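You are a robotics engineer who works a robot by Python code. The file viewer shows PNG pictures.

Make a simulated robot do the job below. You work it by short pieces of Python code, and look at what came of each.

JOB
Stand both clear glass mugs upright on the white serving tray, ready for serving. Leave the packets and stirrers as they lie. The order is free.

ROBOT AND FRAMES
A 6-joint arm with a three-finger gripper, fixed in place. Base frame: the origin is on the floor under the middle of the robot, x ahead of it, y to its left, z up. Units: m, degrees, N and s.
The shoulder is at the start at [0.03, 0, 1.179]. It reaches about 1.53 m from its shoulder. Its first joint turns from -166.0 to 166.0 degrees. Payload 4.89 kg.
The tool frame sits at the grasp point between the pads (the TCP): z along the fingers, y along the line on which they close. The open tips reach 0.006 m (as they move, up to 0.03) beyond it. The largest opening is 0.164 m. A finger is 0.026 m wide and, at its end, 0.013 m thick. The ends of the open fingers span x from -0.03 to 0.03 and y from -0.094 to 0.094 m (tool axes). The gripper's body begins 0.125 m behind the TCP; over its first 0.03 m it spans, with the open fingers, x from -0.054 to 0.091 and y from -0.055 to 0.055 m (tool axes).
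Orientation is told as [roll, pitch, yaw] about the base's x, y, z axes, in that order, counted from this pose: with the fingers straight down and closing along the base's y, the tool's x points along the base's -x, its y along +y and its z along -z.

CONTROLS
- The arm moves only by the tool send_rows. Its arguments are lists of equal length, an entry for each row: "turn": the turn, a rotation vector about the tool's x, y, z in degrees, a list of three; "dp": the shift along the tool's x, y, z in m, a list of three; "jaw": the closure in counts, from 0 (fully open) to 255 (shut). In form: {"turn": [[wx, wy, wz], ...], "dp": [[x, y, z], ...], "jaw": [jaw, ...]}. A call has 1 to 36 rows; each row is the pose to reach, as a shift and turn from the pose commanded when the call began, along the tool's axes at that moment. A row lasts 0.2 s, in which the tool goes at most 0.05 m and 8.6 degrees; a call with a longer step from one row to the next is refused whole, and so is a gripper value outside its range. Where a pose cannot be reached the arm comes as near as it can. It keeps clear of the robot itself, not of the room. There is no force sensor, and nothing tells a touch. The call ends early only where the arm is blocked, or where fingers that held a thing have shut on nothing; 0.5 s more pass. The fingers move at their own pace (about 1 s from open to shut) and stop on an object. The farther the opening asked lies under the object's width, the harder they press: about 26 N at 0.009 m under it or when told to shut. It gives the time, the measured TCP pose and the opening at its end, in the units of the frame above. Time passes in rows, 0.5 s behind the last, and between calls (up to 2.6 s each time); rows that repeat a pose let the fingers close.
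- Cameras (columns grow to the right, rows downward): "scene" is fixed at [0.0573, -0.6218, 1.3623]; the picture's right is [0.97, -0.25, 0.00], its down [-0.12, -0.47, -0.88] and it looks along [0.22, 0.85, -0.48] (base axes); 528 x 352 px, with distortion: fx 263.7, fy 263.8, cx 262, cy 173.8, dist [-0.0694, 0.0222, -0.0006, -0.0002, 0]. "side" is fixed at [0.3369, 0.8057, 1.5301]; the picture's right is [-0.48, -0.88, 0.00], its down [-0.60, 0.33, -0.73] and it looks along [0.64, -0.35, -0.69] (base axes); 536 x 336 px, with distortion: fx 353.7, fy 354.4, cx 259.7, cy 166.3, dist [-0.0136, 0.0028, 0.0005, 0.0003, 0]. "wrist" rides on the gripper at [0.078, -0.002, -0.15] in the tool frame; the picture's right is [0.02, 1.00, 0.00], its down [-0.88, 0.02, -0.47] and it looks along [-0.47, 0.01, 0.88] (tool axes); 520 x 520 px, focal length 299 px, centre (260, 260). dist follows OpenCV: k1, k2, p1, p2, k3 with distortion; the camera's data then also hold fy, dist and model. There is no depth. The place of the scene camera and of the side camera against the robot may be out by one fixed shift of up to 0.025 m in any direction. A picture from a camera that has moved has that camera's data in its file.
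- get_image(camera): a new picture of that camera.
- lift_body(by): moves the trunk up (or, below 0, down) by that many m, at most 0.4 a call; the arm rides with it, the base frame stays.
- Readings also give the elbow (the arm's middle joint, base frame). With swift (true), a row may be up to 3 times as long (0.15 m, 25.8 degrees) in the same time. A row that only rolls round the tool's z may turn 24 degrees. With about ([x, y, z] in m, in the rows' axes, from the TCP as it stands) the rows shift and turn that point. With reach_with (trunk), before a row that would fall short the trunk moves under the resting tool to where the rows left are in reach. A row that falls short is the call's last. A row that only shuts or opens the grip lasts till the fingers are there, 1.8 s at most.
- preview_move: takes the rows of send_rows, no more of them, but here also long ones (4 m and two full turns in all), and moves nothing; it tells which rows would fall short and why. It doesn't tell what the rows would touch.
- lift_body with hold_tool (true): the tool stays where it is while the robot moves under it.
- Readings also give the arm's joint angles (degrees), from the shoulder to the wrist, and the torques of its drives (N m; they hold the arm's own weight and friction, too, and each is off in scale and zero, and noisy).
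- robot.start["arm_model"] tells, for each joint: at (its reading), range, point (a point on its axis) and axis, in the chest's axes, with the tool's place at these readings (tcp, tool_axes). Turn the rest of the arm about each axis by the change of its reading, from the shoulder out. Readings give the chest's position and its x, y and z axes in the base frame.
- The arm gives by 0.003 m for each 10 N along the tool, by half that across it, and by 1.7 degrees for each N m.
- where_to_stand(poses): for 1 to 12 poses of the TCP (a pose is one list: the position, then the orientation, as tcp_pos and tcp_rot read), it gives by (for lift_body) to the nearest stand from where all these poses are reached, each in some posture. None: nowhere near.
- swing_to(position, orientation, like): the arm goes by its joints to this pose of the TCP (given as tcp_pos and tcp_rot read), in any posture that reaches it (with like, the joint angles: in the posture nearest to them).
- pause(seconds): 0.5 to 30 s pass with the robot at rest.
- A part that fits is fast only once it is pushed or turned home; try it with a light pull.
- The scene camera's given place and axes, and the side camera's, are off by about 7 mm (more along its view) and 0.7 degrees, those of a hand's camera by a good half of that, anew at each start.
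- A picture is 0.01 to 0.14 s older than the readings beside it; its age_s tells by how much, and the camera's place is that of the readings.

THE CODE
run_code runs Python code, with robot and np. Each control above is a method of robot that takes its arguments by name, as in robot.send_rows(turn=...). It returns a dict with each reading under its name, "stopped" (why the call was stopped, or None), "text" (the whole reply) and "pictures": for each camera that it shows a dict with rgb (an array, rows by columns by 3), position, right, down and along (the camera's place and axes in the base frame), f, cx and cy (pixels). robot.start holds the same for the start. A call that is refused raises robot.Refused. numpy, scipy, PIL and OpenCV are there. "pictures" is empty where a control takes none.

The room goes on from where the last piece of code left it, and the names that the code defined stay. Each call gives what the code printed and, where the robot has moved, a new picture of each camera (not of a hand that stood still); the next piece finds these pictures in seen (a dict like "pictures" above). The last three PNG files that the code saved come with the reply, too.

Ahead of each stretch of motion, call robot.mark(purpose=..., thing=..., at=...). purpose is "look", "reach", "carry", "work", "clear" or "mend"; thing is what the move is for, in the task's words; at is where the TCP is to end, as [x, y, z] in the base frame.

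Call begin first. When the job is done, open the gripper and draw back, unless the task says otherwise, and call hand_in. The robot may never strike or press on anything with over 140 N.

Request:
begin()

```text
The code runs in /workdir/runs/start0.
t: 0.0
tcp_pos: [0.6789, 0.1736, 1.1113]
tcp_rot: [-0.1, 0.0, 0.0]
opening: 0.1635
joint angles: [-15.0, 14.4, 0.0, 129.2, 0.0, 90.0, 14.9]
joint torques: [-0.34, -32.88, -1.25, -22.03, -0.05, 0.18, 0.14]
elbow: [0.1707, 0.0372, 1.7545]
trunk travel left (down, up): [-0.226, 0.164]
chest position: [-0.0017, 0.0002, 1.1788]
chest axes: [[1.0, 0.0004, 0.0], [-0.0004, 1.0, 0.0], [0.0, 0.0, 1.0]]
at 0 s; pictures: scene, wrist, side
```

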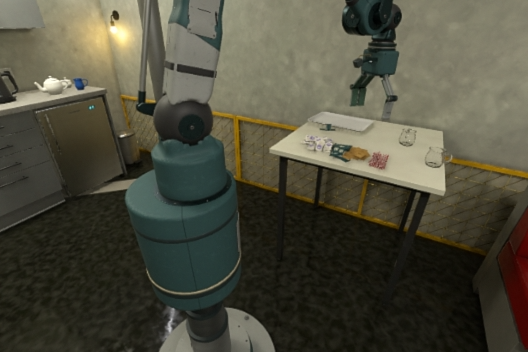

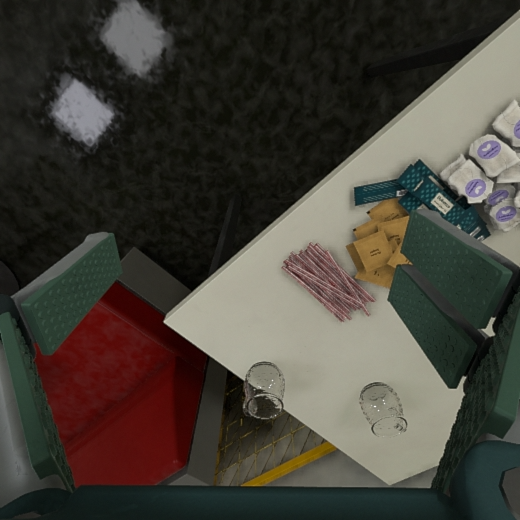

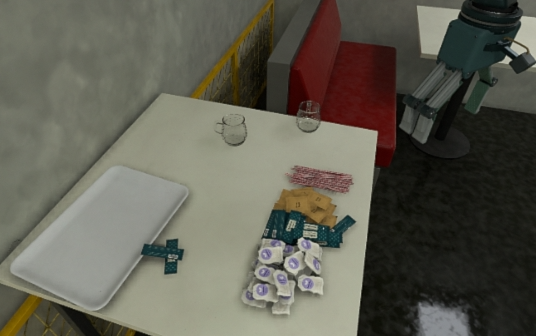

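```python
from PIL import Image
import cv2, json
S=robot.start
for k,v in S.items():
    if k!='pictures': print(k,v)
for c,p in S['pictures'].items():
    print(c,{k:v for k,v in p.items() if k!='rgb'})
P0=S['pictures']
def crop(p,box,s,name=None):
    im=Image.fromarray(p['rgb']).crop(box)
    im=im.resize((im.width*s,im.height*s),Image.BICUBIC)
    if name: im.save(name)
    return im
crop(P0['side'],(200,85,340,160),8,'a.png')
crop(P0['wrist'],(225,345,425,455),6,'b.png')
crop(P0['scene'],(385,115,465,180),12,'c.png')
```

```text
stopped None
text t: 0.0
tcp_pos: [0.6789, 0.1736, 1.1113]
tcp_rot: [-0.1, 0.0, 0.0]
opening: 0.1635
joint angles: [-15.0, 14.4, 0.0, 129.2, 0.0, 90.0, 14.9]
joint torques: [-0.34, -32.88, -1.25, -22.03, -0.05, 0.18, 0.14]
elbow: [0.1707, 0.0372, 1.7545]
trunk travel left (down, up): [-0.226, 0.164]
chest position: [-0.0017, 0.0002, 1.1788]
chest axes: [[1.0, 0.0004, 0.0], [-0.0004, 1.0, 0.0], [0.0, 0.0, 1.0]]
t 0.0
tcp_pos [0.6789, 0.1736, 1.1113]
tcp_rot [-0.1, 0.0, 0.0]
opening 0.1635
joint angles [-15.0, 14.4, 0.0, 129.2, 0.0, 90.0, 14.9]
joint torques [-0.34, -32.88, -1.25, -22.03, -0.05, 0.18, 0.14]
elbow [0.1707, 0.0372, 1.7545]
trunk travel left (down, up) [-0.226, 0.164]
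chest position [-0.0017, 0.0002, 1.1788]
chest axes [[1.0, 0.0004, 0.0], [-0.0004, 1.0, 0.0], [0.0, 0.0, 1.0]]
arm_model {'at': [-14.97, 14.38, 0.0, 129.16, 0.0, 90.0, 14.95], 'range': [[-164.0, 164.0], [-52.0, 84.0], [0.0, 0.0], [28.0, 167.0], [-164.0, 164.0], [-115.0, 115.0], [-172.0, 172.0]], 'point': [[0.03, 0.0, -0.178], [0.03, 0.0, 0.0], [0.0727, 0.0114, 0.1723], [0.1722, 0.038, 0.5742], [0.5821, 0.1477, 0.2287], [0.6787, 0.1735, 0.2287], [0.6787, 0.1735, 0.1637]], 'axis': [[0.0, 0.0, -1.0], [0.0, 0.0, 0.0], [0.0, 0.0, 0.0], [0.0, 0.0, 0.0], [0.9661, 0.2584, 0.0], [-0.2584, 0.966, 0.0], [0.0, 0.0, -1.0]], 'slides': [False, False, False, False, False, False, False], 'tcp': [0.6787, 0.1735, -0.0683], 'tool_axes': [[-1.0, -0.0004, 0.0], [-0.0004, 1.0, 0.0], [0.0, 0.0, -1.0]]}
scene {'position': array([ 0.0573, -0.6218,  1.3623]), 'right': array([ 0.968 , -0.2509,  0.    ]), 'down': array([-0.121 , -0.4668, -0.8761]), 'along': array([ 0.2198,  0.848 , -0.4822]), 'f': 263.7, 'cx': 262.0, 'cy': 173.8, 'fy': 263.8, 'dist': array([-0.0694,  0.0222, -0.0006, -0.0002,  0.    ]), 'model': 'radial', 'age_s': 0.079}
wrist {'position': array([0.6001, 0.1706, 1.2598]), 'right': array([-2.290e-02,  9.998e-01,  7.000e-04]), 'down': array([0.8802, 0.0198, 0.4742]), 'along': array([ 0.4741,  0.0115, -0.8804]), 'f': 298.6, 'cx': 260.0, 'cy': 260.0, 'age_s': 0.107}
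side {'position': array([0.3369, 0.8057, 1.5301]), 'right': array([-0.4798, -0.8774,  0.    ]), 'down': array([-0.6022,  0.3293, -0.7273]), 'along': array([ 0.6381, -0.349 , -0.6863]), 'f': 353.7, 'cx': 259.7, 'cy': 166.3, 'fy': 354.4, 'dist': array([-0.0136,  0.0028,  0.0005,  0.0003,  0.    ]), 'model': 'radial', 'age_s': 0.09}
at 0 s; pictures: a.png, b.png, c.png
```

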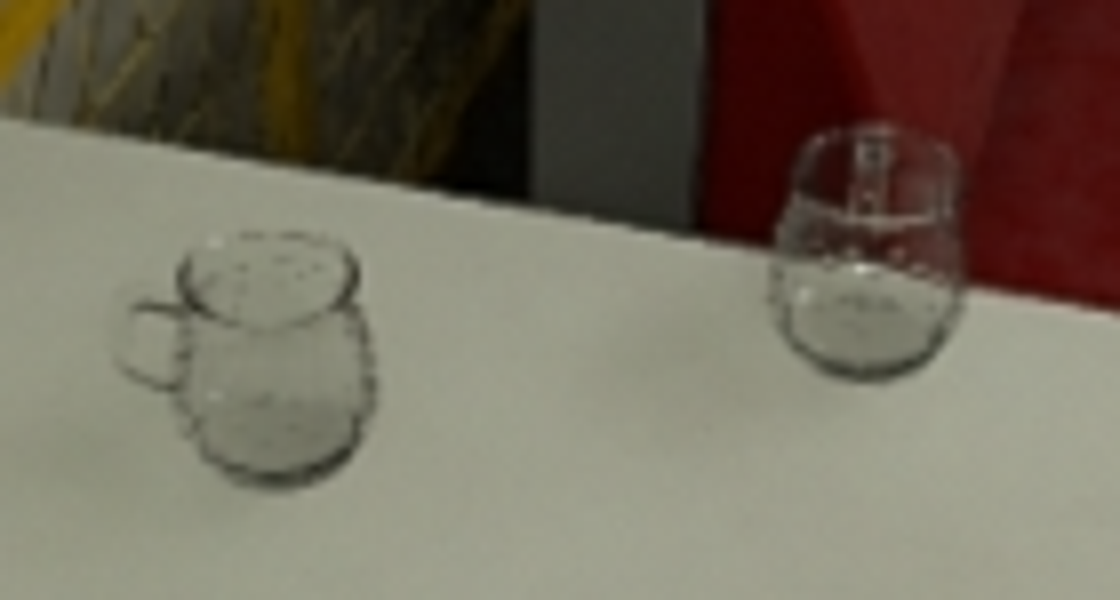

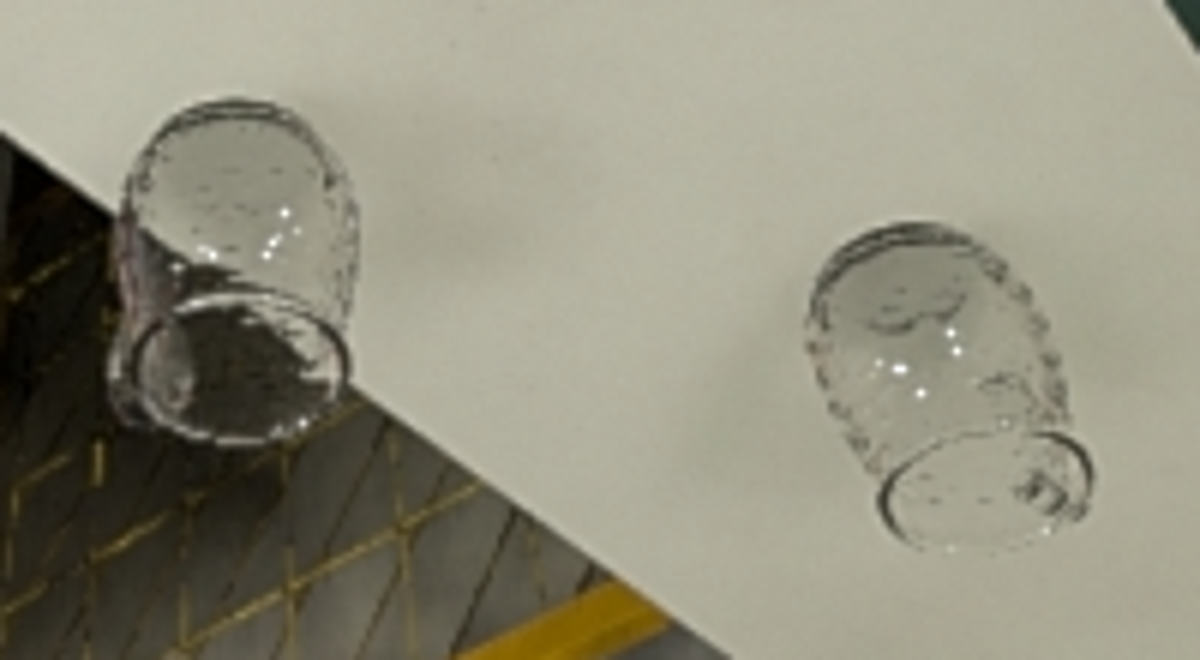

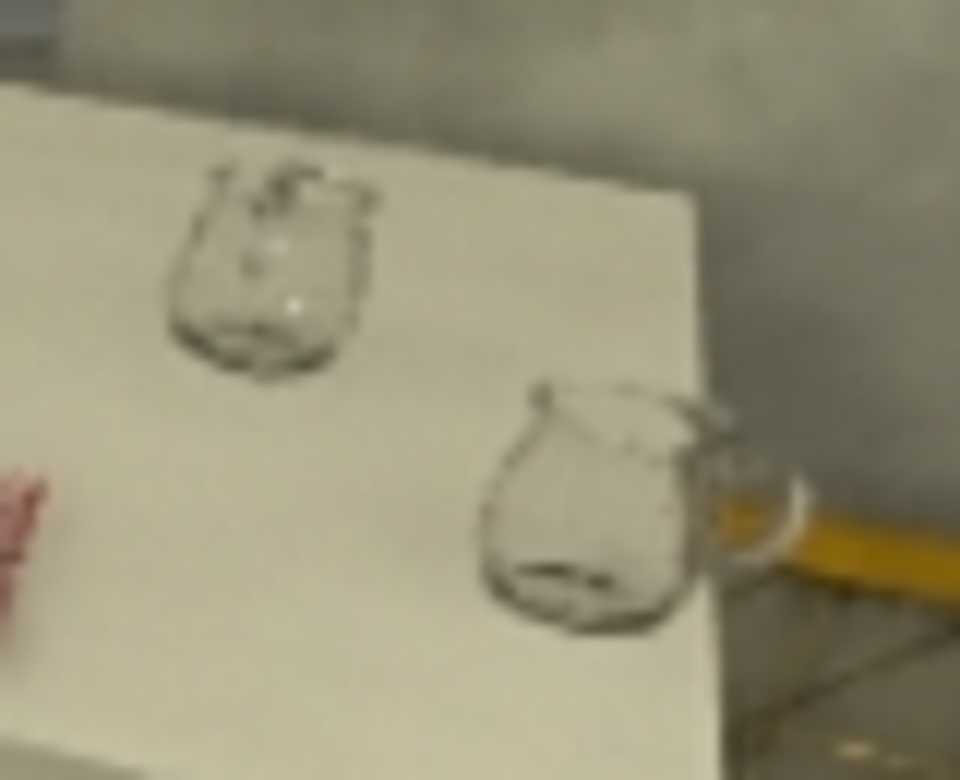

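```python
def grab(cam,n=6):
    ims=[]
    for i in range(n):
        r=robot.get_image(camera=cam)
        p=r['pictures'][cam]
        ims.append(p['rgb'].astype(float))
    p=dict(p); p['rgb']=np.clip(np.mean(ims,0)+.5,0,255).astype(np.uint8)
    return p
r=robot.get_image(camera='side'); print(r['text'])
A={c:grab(c) for c in ['side','scene','wrist']}
crop(A['side'],(0,70,400,336),4,'a.png')
crop(A['wrist'],(140,0,520,500),3,'b.png')
crop(A['scene'],(260,95,470,205),7,'c.png')
```

```text
taken
at 0 s; pictures: a.png, b.png, c.png
```

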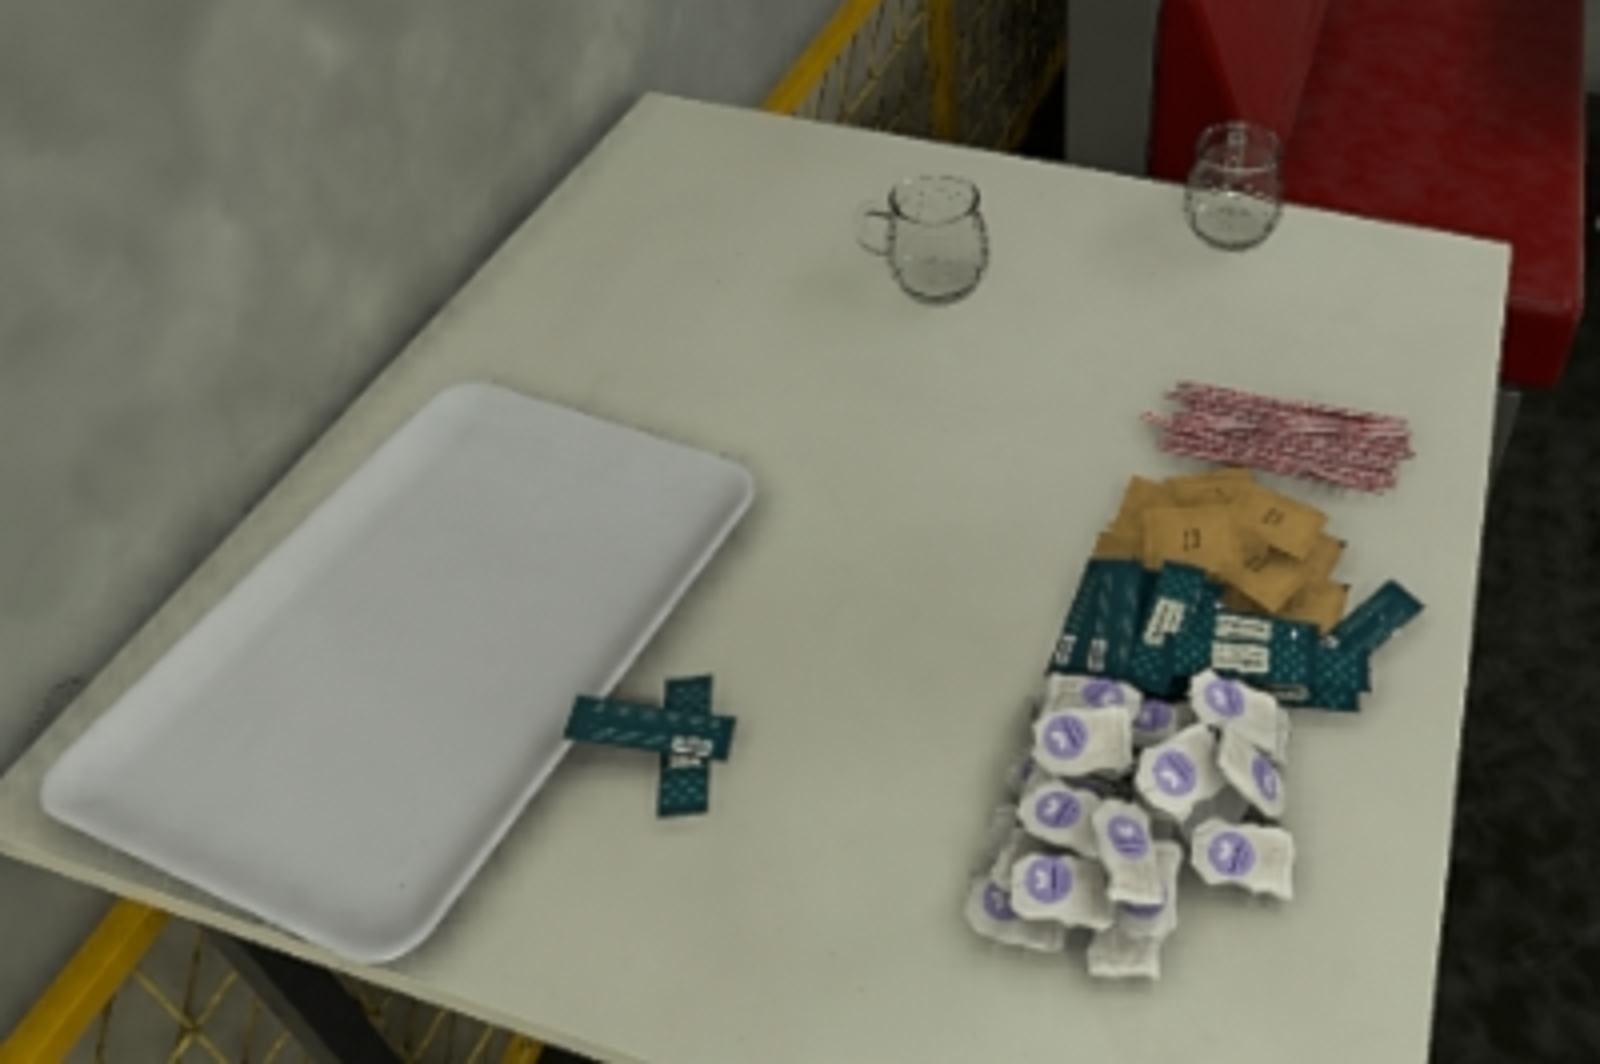

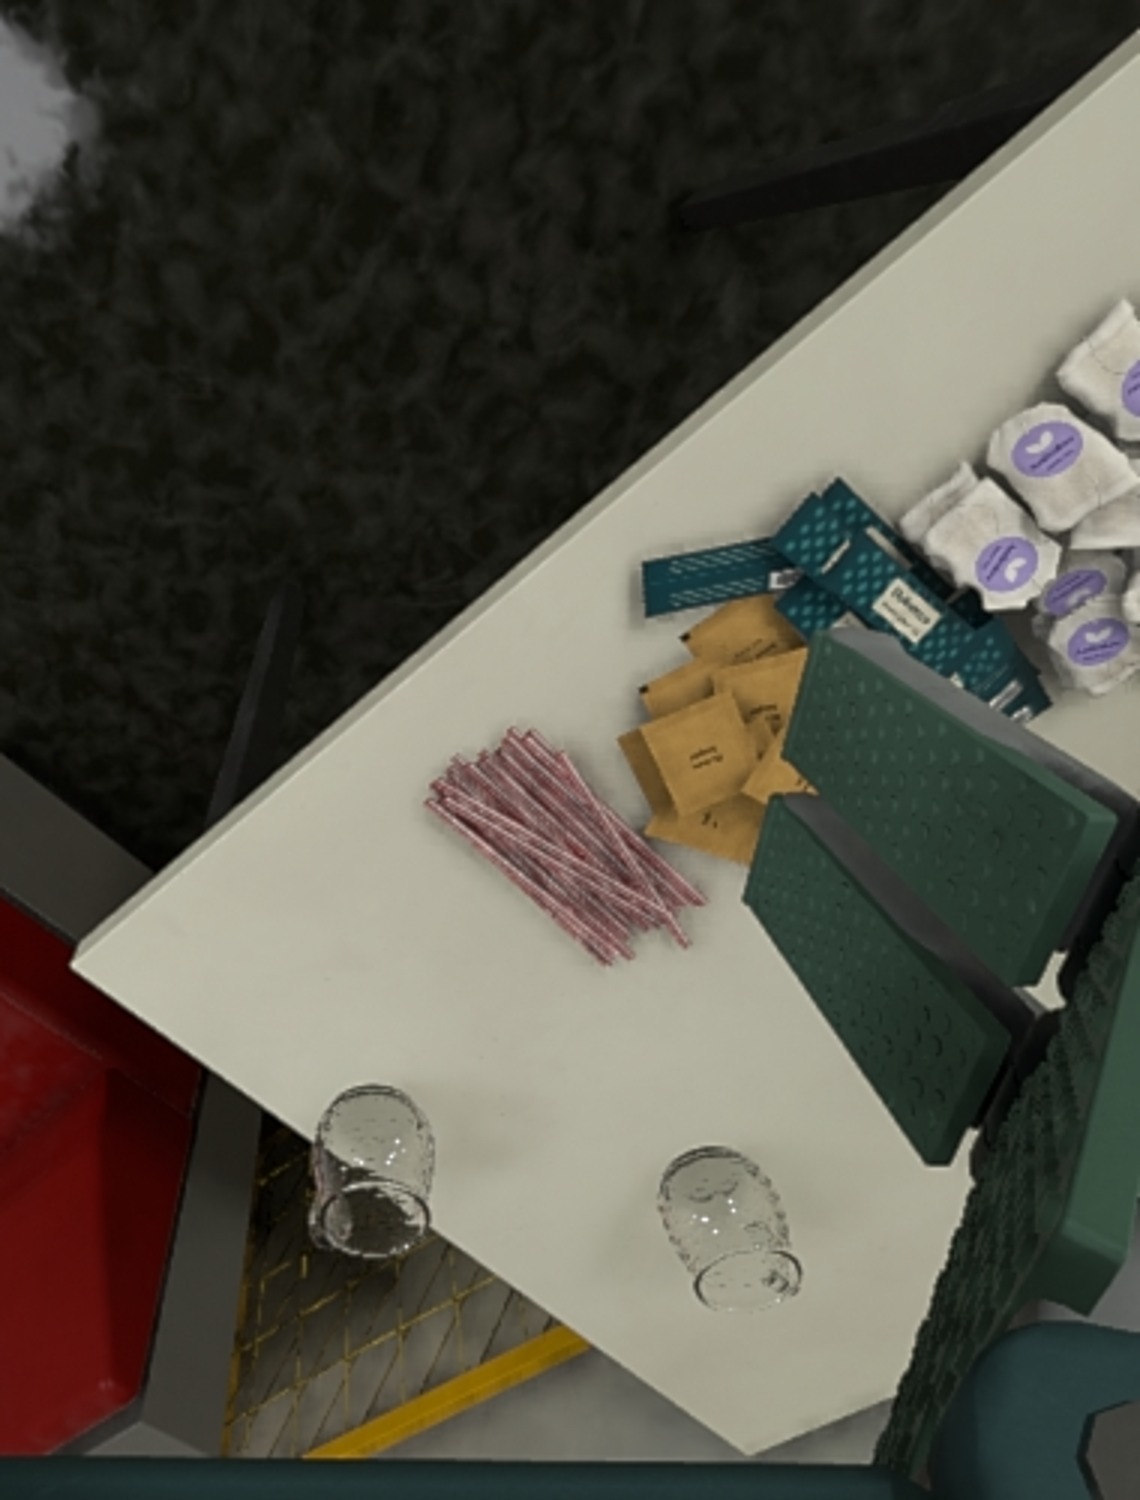

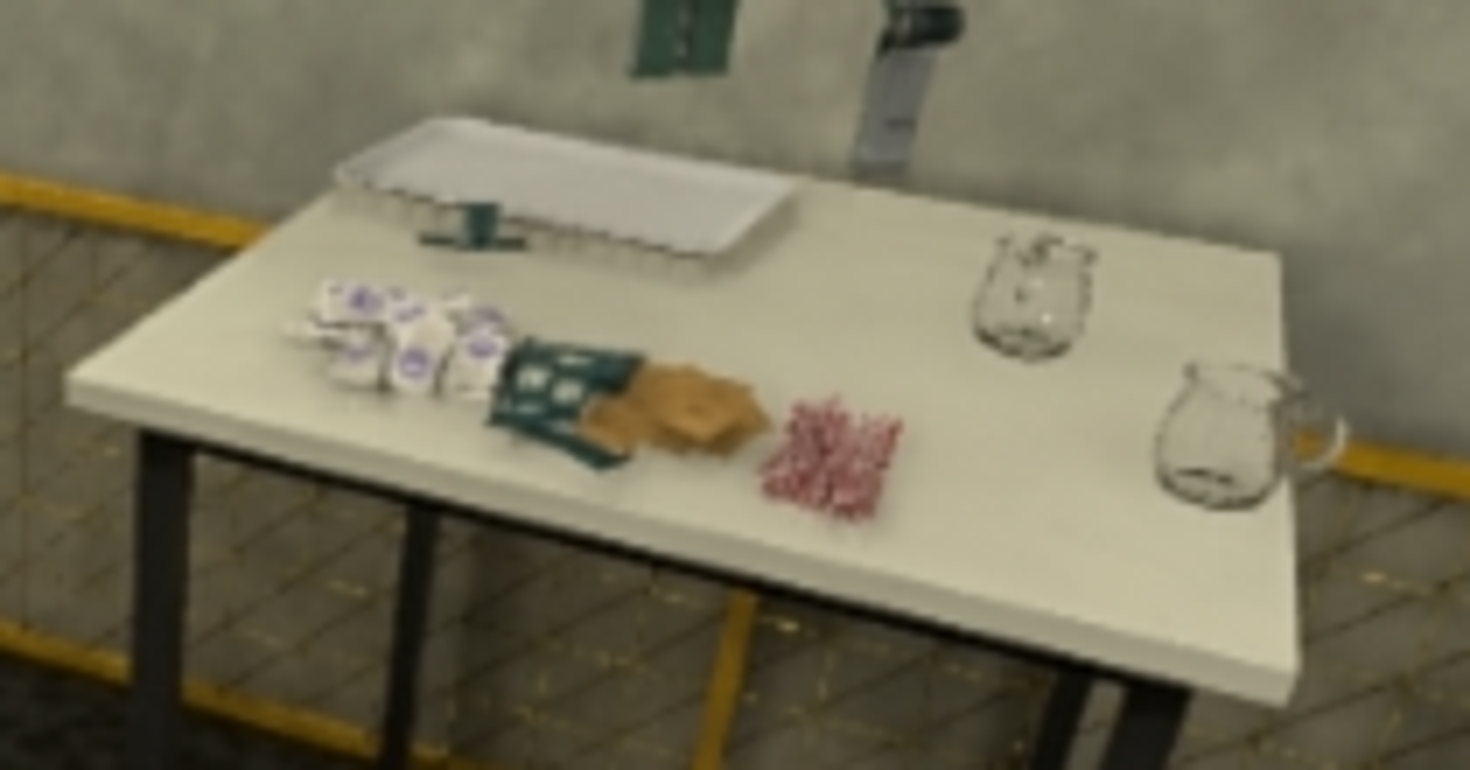

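```python
from scipy.spatial.transform import Rotation as Rot
from scipy.optimize import least_squares
def ray(p,u,v):
    K=np.array([[p['f'],0,p['cx']],[0,p.get('fy',p['f']),p['cy']],[0,0,1]])
    d=np.array(p.get('dist',np.zeros(5)),float)
    x,y=cv2.undistortPoints(np.array([[[u,v]]],float),K,d)[0,0]
    r=x*np.array(p['right'])+y*np.array(p['down'])+np.array(p['along'])
    return np.array(p['position']),r/np.linalg.norm(r)
def proj(p,X):
    X=np.atleast_2d(X)-np.array(p['position'])
    c=np.stack([X@p['right'],X@p['down'],X@p['along']],1)
    K=np.array([[p['f'],0,p['cx']],[0,p.get('fy',p['f']),p['cy']],[0,0,1]])
    d=np.array(p.get('dist',np.zeros(5)),float)
    return cv2.projectPoints(c,np.zeros(3),np.zeros(3),K,d)[0][:,0]
def onz(p,u,v,z):
    o,d=ray(p,u,v); return o+d*(z-o[2])/d[2]
def tri(obs):
    M=np.zeros((3,3));b=np.zeros(3);rs=[]
    for p,u,v in obs:
        o,d=ray(p,u,v);Q=np.eye(3)-np.outer(d,d);M+=Q;b+=Q@o;rs.append((o,Q))
    X=np.linalg.solve(M,b)
    return X,[np.linalg.norm(Q@(X-o)) for o,Q in rs]
sd=lambda X,Y:('side',X/4,70+Y/4)
wr=lambda X,Y:('wrist',140+X/3,Y/3)
sc=lambda X,Y:('scene',260+X/7,95+Y/7)
pts={'c_near':[sd(1511,243),wr(70,965),sc(1299,668)],
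'c_far':[sd(648,92),wr(750,1454),sc(1280,254)],
'rimA':[('side',200+877/8,85+173/8),('wrist',225+240/6,345+370/6),('scene',385+630/12,115+420/12)],
'rimB':[('side',200+269/8,85+279/8),('wrist',225+987/6,345+491/6),('scene',385+295/12,115+190/12)],
'pk1':[sd(1424,606),wr(642,562),sc(603,471)],
'pk2':[sd(1394,579),wr(646,617),sc(630,459)],
'lab1':[sd(1224,699),wr(1006,566),sc(484,345)],
'lab2':[sd(1174,773),wr(1047,449)],
'stir':[sd(1143,416),wr(688,946)],
'brown':[sd(1273,516),wr(706,758)],
}
np.set_printoptions(precision=4,suppress=True)
for k,o in pts.items():
    print(k,*tri([(A[c],u,v) for c,u,v in o]))
    print('   side+wrist',tri([(A[c],u,v) for c,u,v in o[:2]])[0])
```

```text
c_near [0.965  0.0109 0.8218] [np.float64(0.009843312702296436), np.float64(0.012020419846602615), np.float64(0.0045885096543211296)]
   side+wrist [ 0.9936 -0.0139  0.7886]
c_far [1.5366 0.5672 0.8204] [np.float64(0.008485968499782458), np.float64(0.01198443177882597), np.float64(0.007137974590050963)]
   side+wrist [1.5605 0.5668 0.8063]
rimA [1.0945 0.2033 0.8989] [np.float64(0.007865905814220841), np.float64(0.013350370503232949), np.float64(0.007324006279875337)]
   side+wrist [1.1182 0.1932 0.8823]
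rimB [1.1523 0.4473 0.8972] [np.float64(0.007669417575302885), np.float64(0.012395408604157911), np.float64(0.007414289457437725)]
   side+wrist [1.1685 0.4447 0.8857]
pk1 [0.7071 0.3228 0.8213] [np.float64(0.006189505631709665), np.float64(0.011263200722099449), np.float64(0.008633534580217792)]
   side+wrist [0.7146 0.3176 0.8029]
pk2 [0.7318 0.3284 0.825 ] [np.float64(0.0060863591793994245), np.float64(0.012248774477356497), np.float64(0.009219524786049075)]
   side+wrist [0.7408 0.3229 0.8068]
lab1 [0.699  0.4852 0.845 ] [np.float64(0.005386864258739124), np.float64(0.010191073222286923), np.float64(0.008852224418131457)]
   side+wrist [0.7042 0.4833 0.8313]
lab2 [0.6737 0.5186 0.7956] [np.float64(0.016801715942194144), np.float64(0.016801715942194158)]
   side+wrist [0.6737 0.5186 0.7956]
stir [0.9509 0.3859 0.8083] [np.float64(0.0059394366029861265), np.float64(0.005939436602986118)]
   side+wrist [0.9509 0.3859 0.8083]
brown [0.8166 0.3664 0.8175] [np.float64(0.0032297220675640984), np.float64(0.0032297220675642263)]
   side+wrist [0.8166 0.3664 0.8175]
at 0 s; pictures: none, as the robot has not moved
```

```python
R0=np.diag([-1.,1,-1])
def Rof(rpy): return Rot.from_euler('xyz',rpy,degrees=True).as_matrix()@R0
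def rpyof(R): return Rot.from_matrix(R@R0.T).as_euler('xyz',degrees=True)
Rt=Rof(S['tcp_rot']);pt=np.array(S['tcp_pos'])
def tool_hit(p,u,v,y,Rt,pt):
    o,d=ray(p,u,v);o=Rt.T@(o-pt);d=Rt.T@d
    return o+d*(y-o[1])/d[1]
for X,Y in [(812,640),(782,755),(770,798),(744,898),(1088,815),(1030,985),(1005,1030),(928,1163)]:
    print(tool_hit(A['wrist'],*wr(X,Y)[1:],0.082,Rt,pt))
from PIL import ImageDraw
def overlay(p,box,s,curves,name,dots=()):
    im=crop(p,box,s);d=ImageDraw.Draw(im)
    for c in curves:
        q=(proj(p,c)-box[:2])*s
        d.line([tuple(x) for x in q],fill=(255,0,0),width=1)
    for c in dots:
        q=((proj(p,c)-box[:2])*s)[0]
        d.ellipse([q[0]-3,q[1]-3,q[0]+3,q[1]+3],outline=(255,255,0))
    im.save(name)
tips=[pt+Rt@np.array(v) for v in [(.03,.082,.006),(-.03,.082,.006),(.03,.094,.006),(-.03,.094,.006),(.013,-.082,.006),(-.013,-.082,.006),(.013,-.094,.006),(-.013,-.094,.006)]]
overlay(A['side'],(386,0,536,160),7,[],'a.png',tips)
overlay(A['scene'],(330,30,420,130),10,[],'b.png',tips)
overlay(A['wrist'],(0,180,520,520),3,[],'c.png',tips)
```

```text
[0.025  0.082  0.0095]
[0.0014 0.082  0.0089]
[-0.0083  0.082   0.0089]
[-0.0326  0.082   0.0083]
[ 0.0283  0.082  -0.0598]
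[ 0.0054  0.082  -0.0627]
[-0.0024  0.082  -0.0623]
[-0.03    0.082  -0.0605]
at 0 s; pictures: a.png, b.png, c.png
```

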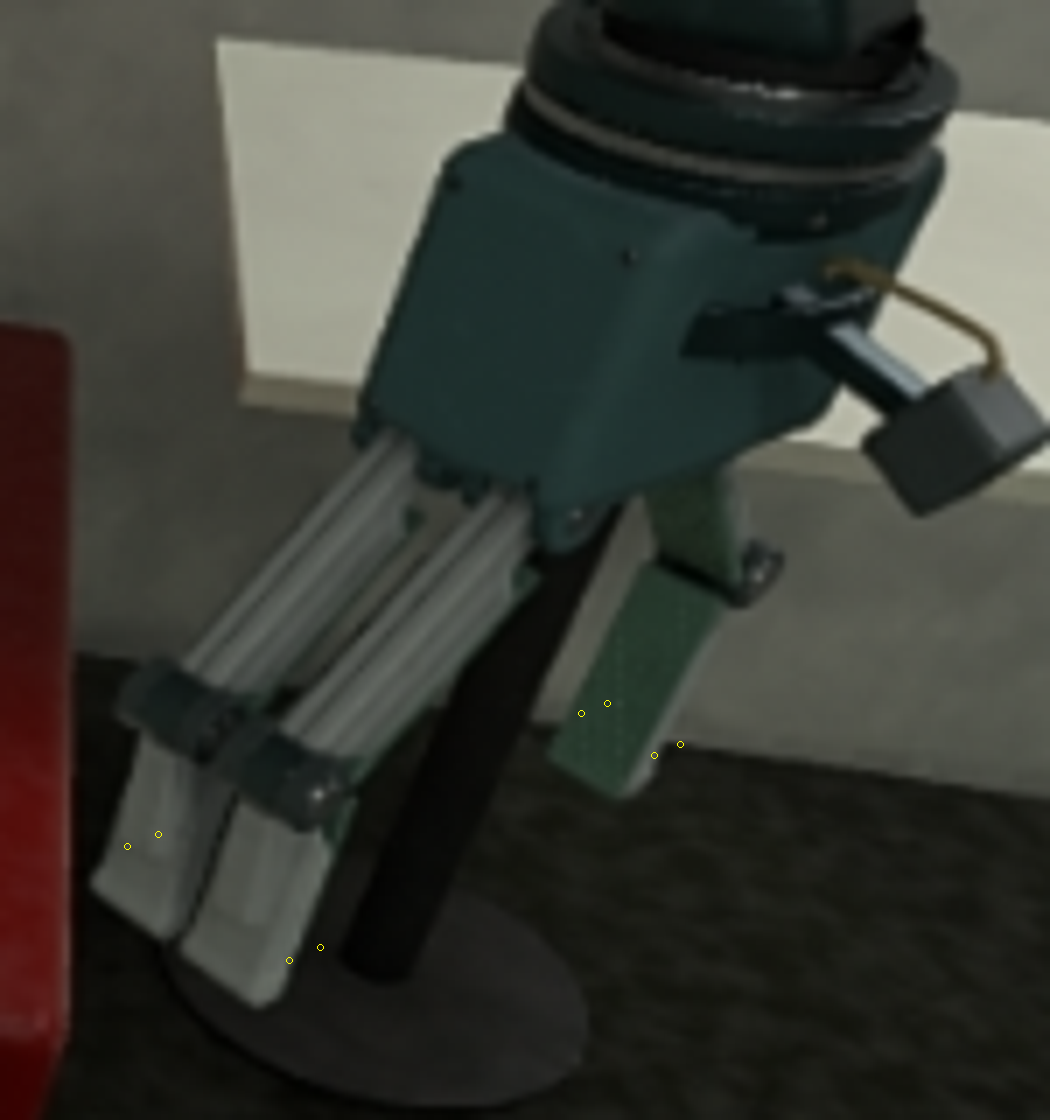

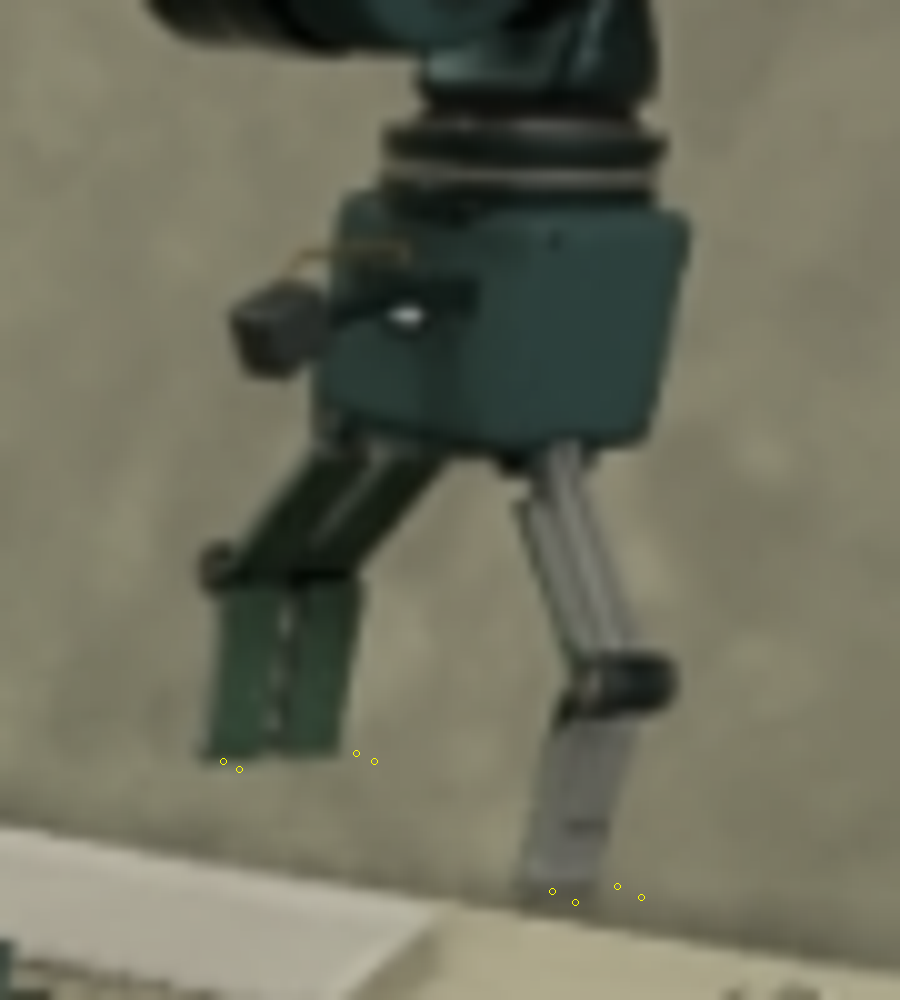

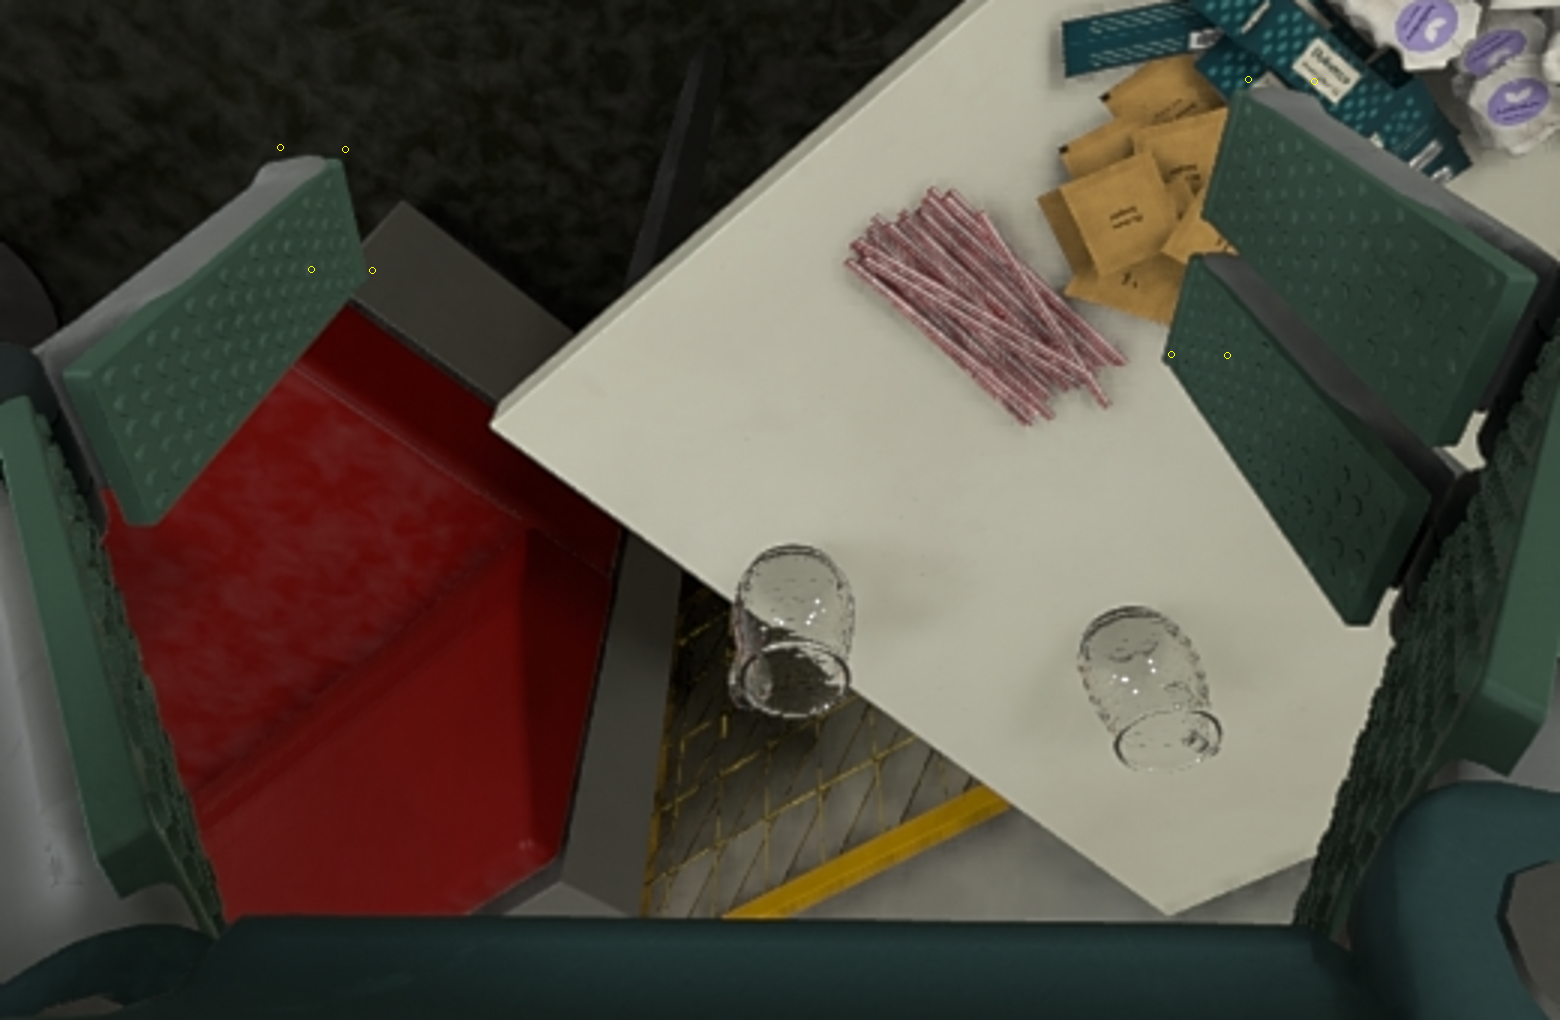

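```python
# views: name -> (picture, kind, Rtool)
views={'side':(A['side'],'side',None),'scene':(A['scene'],'scene',None),'wrist':(A['wrist'],'wrist',Rt)}
def corr(p,kind,Rtool,x):
    i={'side':0,'scene':6,'wrist':12}[kind]
    dt=x[i:i+3].copy();w=x[i+3:i+6].copy()
    if kind=='wrist': dt=Rtool@dt;w=Rtool@w
    else: dt=dt+x[18:21]
    Rm=Rot.from_rotvec(w).as_matrix();q=dict(p)
    q['position']=np.array(p['position'])+dt
    for k in('right','down','along'):q[k]=Rm@np.array(p[k])
    return q
T=lambda *v: pt+Rt@np.array(v)
known=[('side',386+90/7,882/7,T(-.03,.094,.006)),('side',386+260/7,1010/7,T(.03,.094,.006)),
('side',386+548/7,757/7,T(-.013,-.082,.006)),('side',386+622/7,801/7,T(.013,-.082,.006)),
('scene',330+212/10,30+768/10,T(.03,.082,.006)),('scene',330+340/10,30+757/10,T(-.03,.082,.006)),
('scene',330+560/10,30+900/10,T(0,-.091,.006)),
('wrist',341/3,180+159/3,T(.013,-.082,.006)),('wrist',368/3,180+279/3,T(-.013,-.082,.006)),
('wrist',1234/3,180+92/3,T(.03,.082,.006)),('wrist',1164/3,180+360/3,T(-.03,.082,.006))]
pts.pop('lab2',None)
pts['lab2']=[sd(1267,776),wr(1047,449),sc(414,362)]
pts['c_left']=[sc(67,378)]
pts['xpk']=[sd(684,815),sc(418,238)]
pts['xpk2']=[sd(689,677),sc(528,245)]
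flat=['c_near','c_far','c_left']
def BA(verbose=True):
    names=list(pts)
    X0=[tri([(views[c][0],u,v) for c,u,v in pts[k]])[0] if len(pts[k])>1 else onz(views[pts[k][0][0]][0],*pts[k][0][1:],.81) for k in names]
    x0=np.r_[np.zeros(21),.81,np.ravel(X0)]
    def res(x):
        C={n:corr(*v,x) for n,v in views.items()};r=[]
        X=dict(zip(names,x[22:].reshape(-1,3)))
        for k in names:
            for c,u,v in pts[k]: r+=list((proj(C[c],X[k])[0]-[u,v])/0.6)
        for c,u,v,P in known: r+=list((proj(C[c],P)[0]-[u,v])/(2.5 if views[c][1]=='wrist' else 1.0))
        for k in flat: r.append((X[k][2]-x[21])/.0005)
        a=X['c_far']-X['c_near'];b=X['c_left']-X['c_near'];r.append(a@b/.002)
        s=np.r_[[.006]*3,[.008]*3,[.006]*3,[.008]*3,[.003]*3,[.005]*3,[.012]*3]
        return np.r_[r,x[:21]/s]
    o=least_squares(res,x0,loss='soft_l1',f_scale=1.5)
    sg=np.sqrt(np.diag(np.linalg.inv(o.jac.T@o.jac)))
    X=dict(zip(names,o.x[22:].reshape(-1,3)))
    C={n:corr(*v,o.x) for n,v in views.items()}
    if verbose:
        print(o.cost,o.x[:21].reshape(-1,3),'table',o.x[21],sg[21])
        for k,s in zip(names,sg[22:].reshape(-1,3)): print(k,X[k],s,[np.round(np.linalg.norm(proj(C[c],X[k])[0]-[u,v]),1) for c,u,v in pts[k]])
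    return o.x[:22],X,C
xc,X,C=BA()
zt=xc[21]
for q in [(455,372),(770,475),(385,978),(25,800)]: print('tray',onz(C['side'],*sd(*q)[1:],zt+.02))
for q in [(800,177),(722,254),(325,172),(440,113)]: print('tray sc',onz(C['scene'],*sc(*q)[1:],zt+.02))
```

```text
8.188473841665557 [[ 0.0008 -0.0011  0.0008]
 [-0.0025  0.0005 -0.0009]
 [ 0.0002 -0.0016  0.0006]
 [-0.0031  0.0026 -0.0005]
 [ 0.0015  0.0015 -0.0005]
 [-0.0007  0.0029  0.0002]
 [ 0.0042 -0.0132  0.0058]] table 0.8217534526281356 0.0036938368610650247
c_near [ 0.9687 -0.      0.8218] [0.0036 0.0023 0.0037] [np.float64(0.3), np.float64(0.4), np.float64(0.6)]
c_far [1.5363 0.5565 0.8218] [0.0095 0.0047 0.0037] [np.float64(0.2), np.float64(0.2), np.float64(0.4)]
rimA [1.0977 0.1934 0.9012] [0.0046 0.0019 0.0032] [np.float64(0.4), np.float64(0.1), np.float64(0.7)]
rimB [1.1519 0.4368 0.9016] [0.005  0.0029 0.0031] [np.float64(0.3), np.float64(0.3), np.float64(0.3)]
pk1 [0.7075 0.3122 0.8274] [0.0016 0.0016 0.0031] [np.float64(0.4), np.float64(0.3), np.float64(0.3)]
pk2 [0.7331 0.3176 0.831 ] [0.0017 0.0017 0.0031] [np.float64(0.2), np.float64(0.2), np.float64(0.4)]
lab1 [0.6994 0.4724 0.8509] [0.0017 0.0024 0.0029] [np.float64(0.2), np.float64(0.1), np.float64(0.6)]
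stir [0.9376 0.3789 0.8297] [0.0034 0.0023 0.0036] [np.float64(0.6), np.float64(0.3)]
brown [0.8067 0.3596 0.8394] [0.0022 0.0019 0.0032] [np.float64(0.2), np.float64(0.1)]
lab2 [0.6493 0.4768 0.8437] [0.0016 0.0024 0.003 ] [np.float64(0.2), np.float64(0.1), np.float64(0.3)]
c_left [0.4137 0.5654 0.8217] [0.0037 0.006  0.0037] [np.float64(0.3)]
xpk [0.7919 0.7669 0.8266] [0.0042 0.0047 0.0056] [np.float64(0.0), np.float64(0.1)]
xpk2 [0.8814 0.7346 0.8231] [0.0048 0.0045 0.0054] [np.float64(0.0), np.float64(0.1)]
tray [1.2023 0.8    0.8418]
tray [0.9971 0.636  0.8418]
tray [0.7673 0.927  0.8418]
tray [0.9637 1.0831 0.8418]
tray sc [1.2018 0.7988 0.8418]
tray sc [1.0043 0.629  0.8418]
tray sc [0.7668 0.9187 0.8418]
tray sc [0.9635 1.0778 0.8418]
at 0 s; pictures: none, as the robot has not moved
```

```python
def circ(c,r,z): 
    a=np.linspace(0,2*np.pi,60);return np.c_[c[0]+r*np.cos(a),c[1]+r*np.sin(a),np.full(60,z)]
prof=[(.027,0),(.038,.028),(.030,.080)]
def mug(c,h,z0):
    cs=[circ(c,r,z0+z) for r,z in prof]
    a=np.linspace(-2,2,20);u=np.array([np.cos(np.radians(h)),np.sin(np.radians(h))])
    rr=.043+.016*np.cos(a)
    cs.append(np.c_[c[0]+rr*u[0],c[1]+rr*u[1],z0+.05+.022*np.sin(a)])
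    return cs
cs=mug(X['rimA'],-38,zt)+mug(X['rimB'],55,zt)
overlay(A and C['side'],(200,85,340,160),10,cs,'a.png')
overlay(C['wrist'],(225,345,425,455),7,cs,'b.png')
overlay(C['scene'],(385,115,465,180),14,cs,'c.png')
for t in (25,30,35,40):
  for P,az in [((1.098,.193,.86),-15),((1.152,.437,.86),30),((.945,.905,.86),42),((1.035,.795,.86),42)]:
    try: print(t,P,robot.where_to_stand(poses=[list(P)+[0,-t,az]])['text'])
    except Exception as e: print(e)
print(Rof([0,-30,0]))
```

```text
25 (1.098, 0.193, 0.86) by: 0.0
25 (1.152, 0.437, 0.86) by: 0.0
25 (0.945, 0.905, 0.86) by: 0.0
25 (1.035, 0.795, 0.86) by: 0.0
30 (1.098, 0.193, 0.86) by: 0.0
30 (1.152, 0.437, 0.86) by: 0.0
30 (0.945, 0.905, 0.86) by: 0.0
30 (1.035, 0.795, 0.86) by: 0.0
35 (1.098, 0.193, 0.86) by: 0.0
35 (1.152, 0.437, 0.86) by: 0.0
35 (0.945, 0.905, 0.86) by: 0.0
35 (1.035, 0.795, 0.86) by: 0.0
40 (1.098, 0.193, 0.86) by: 0.0
40 (1.152, 0.437, 0.86) by: 0.0
40 (0.945, 0.905, 0.86) by: 0.0
40 (1.035, 0.795, 0.86) by: 0.0
[[-0.866  0.     0.5  ]
 [ 0.     1.     0.   ]
 [-0.5    0.    -0.866]]
at 0 s; pictures: scene, wrist, side, a.png, b.png, c.png
```

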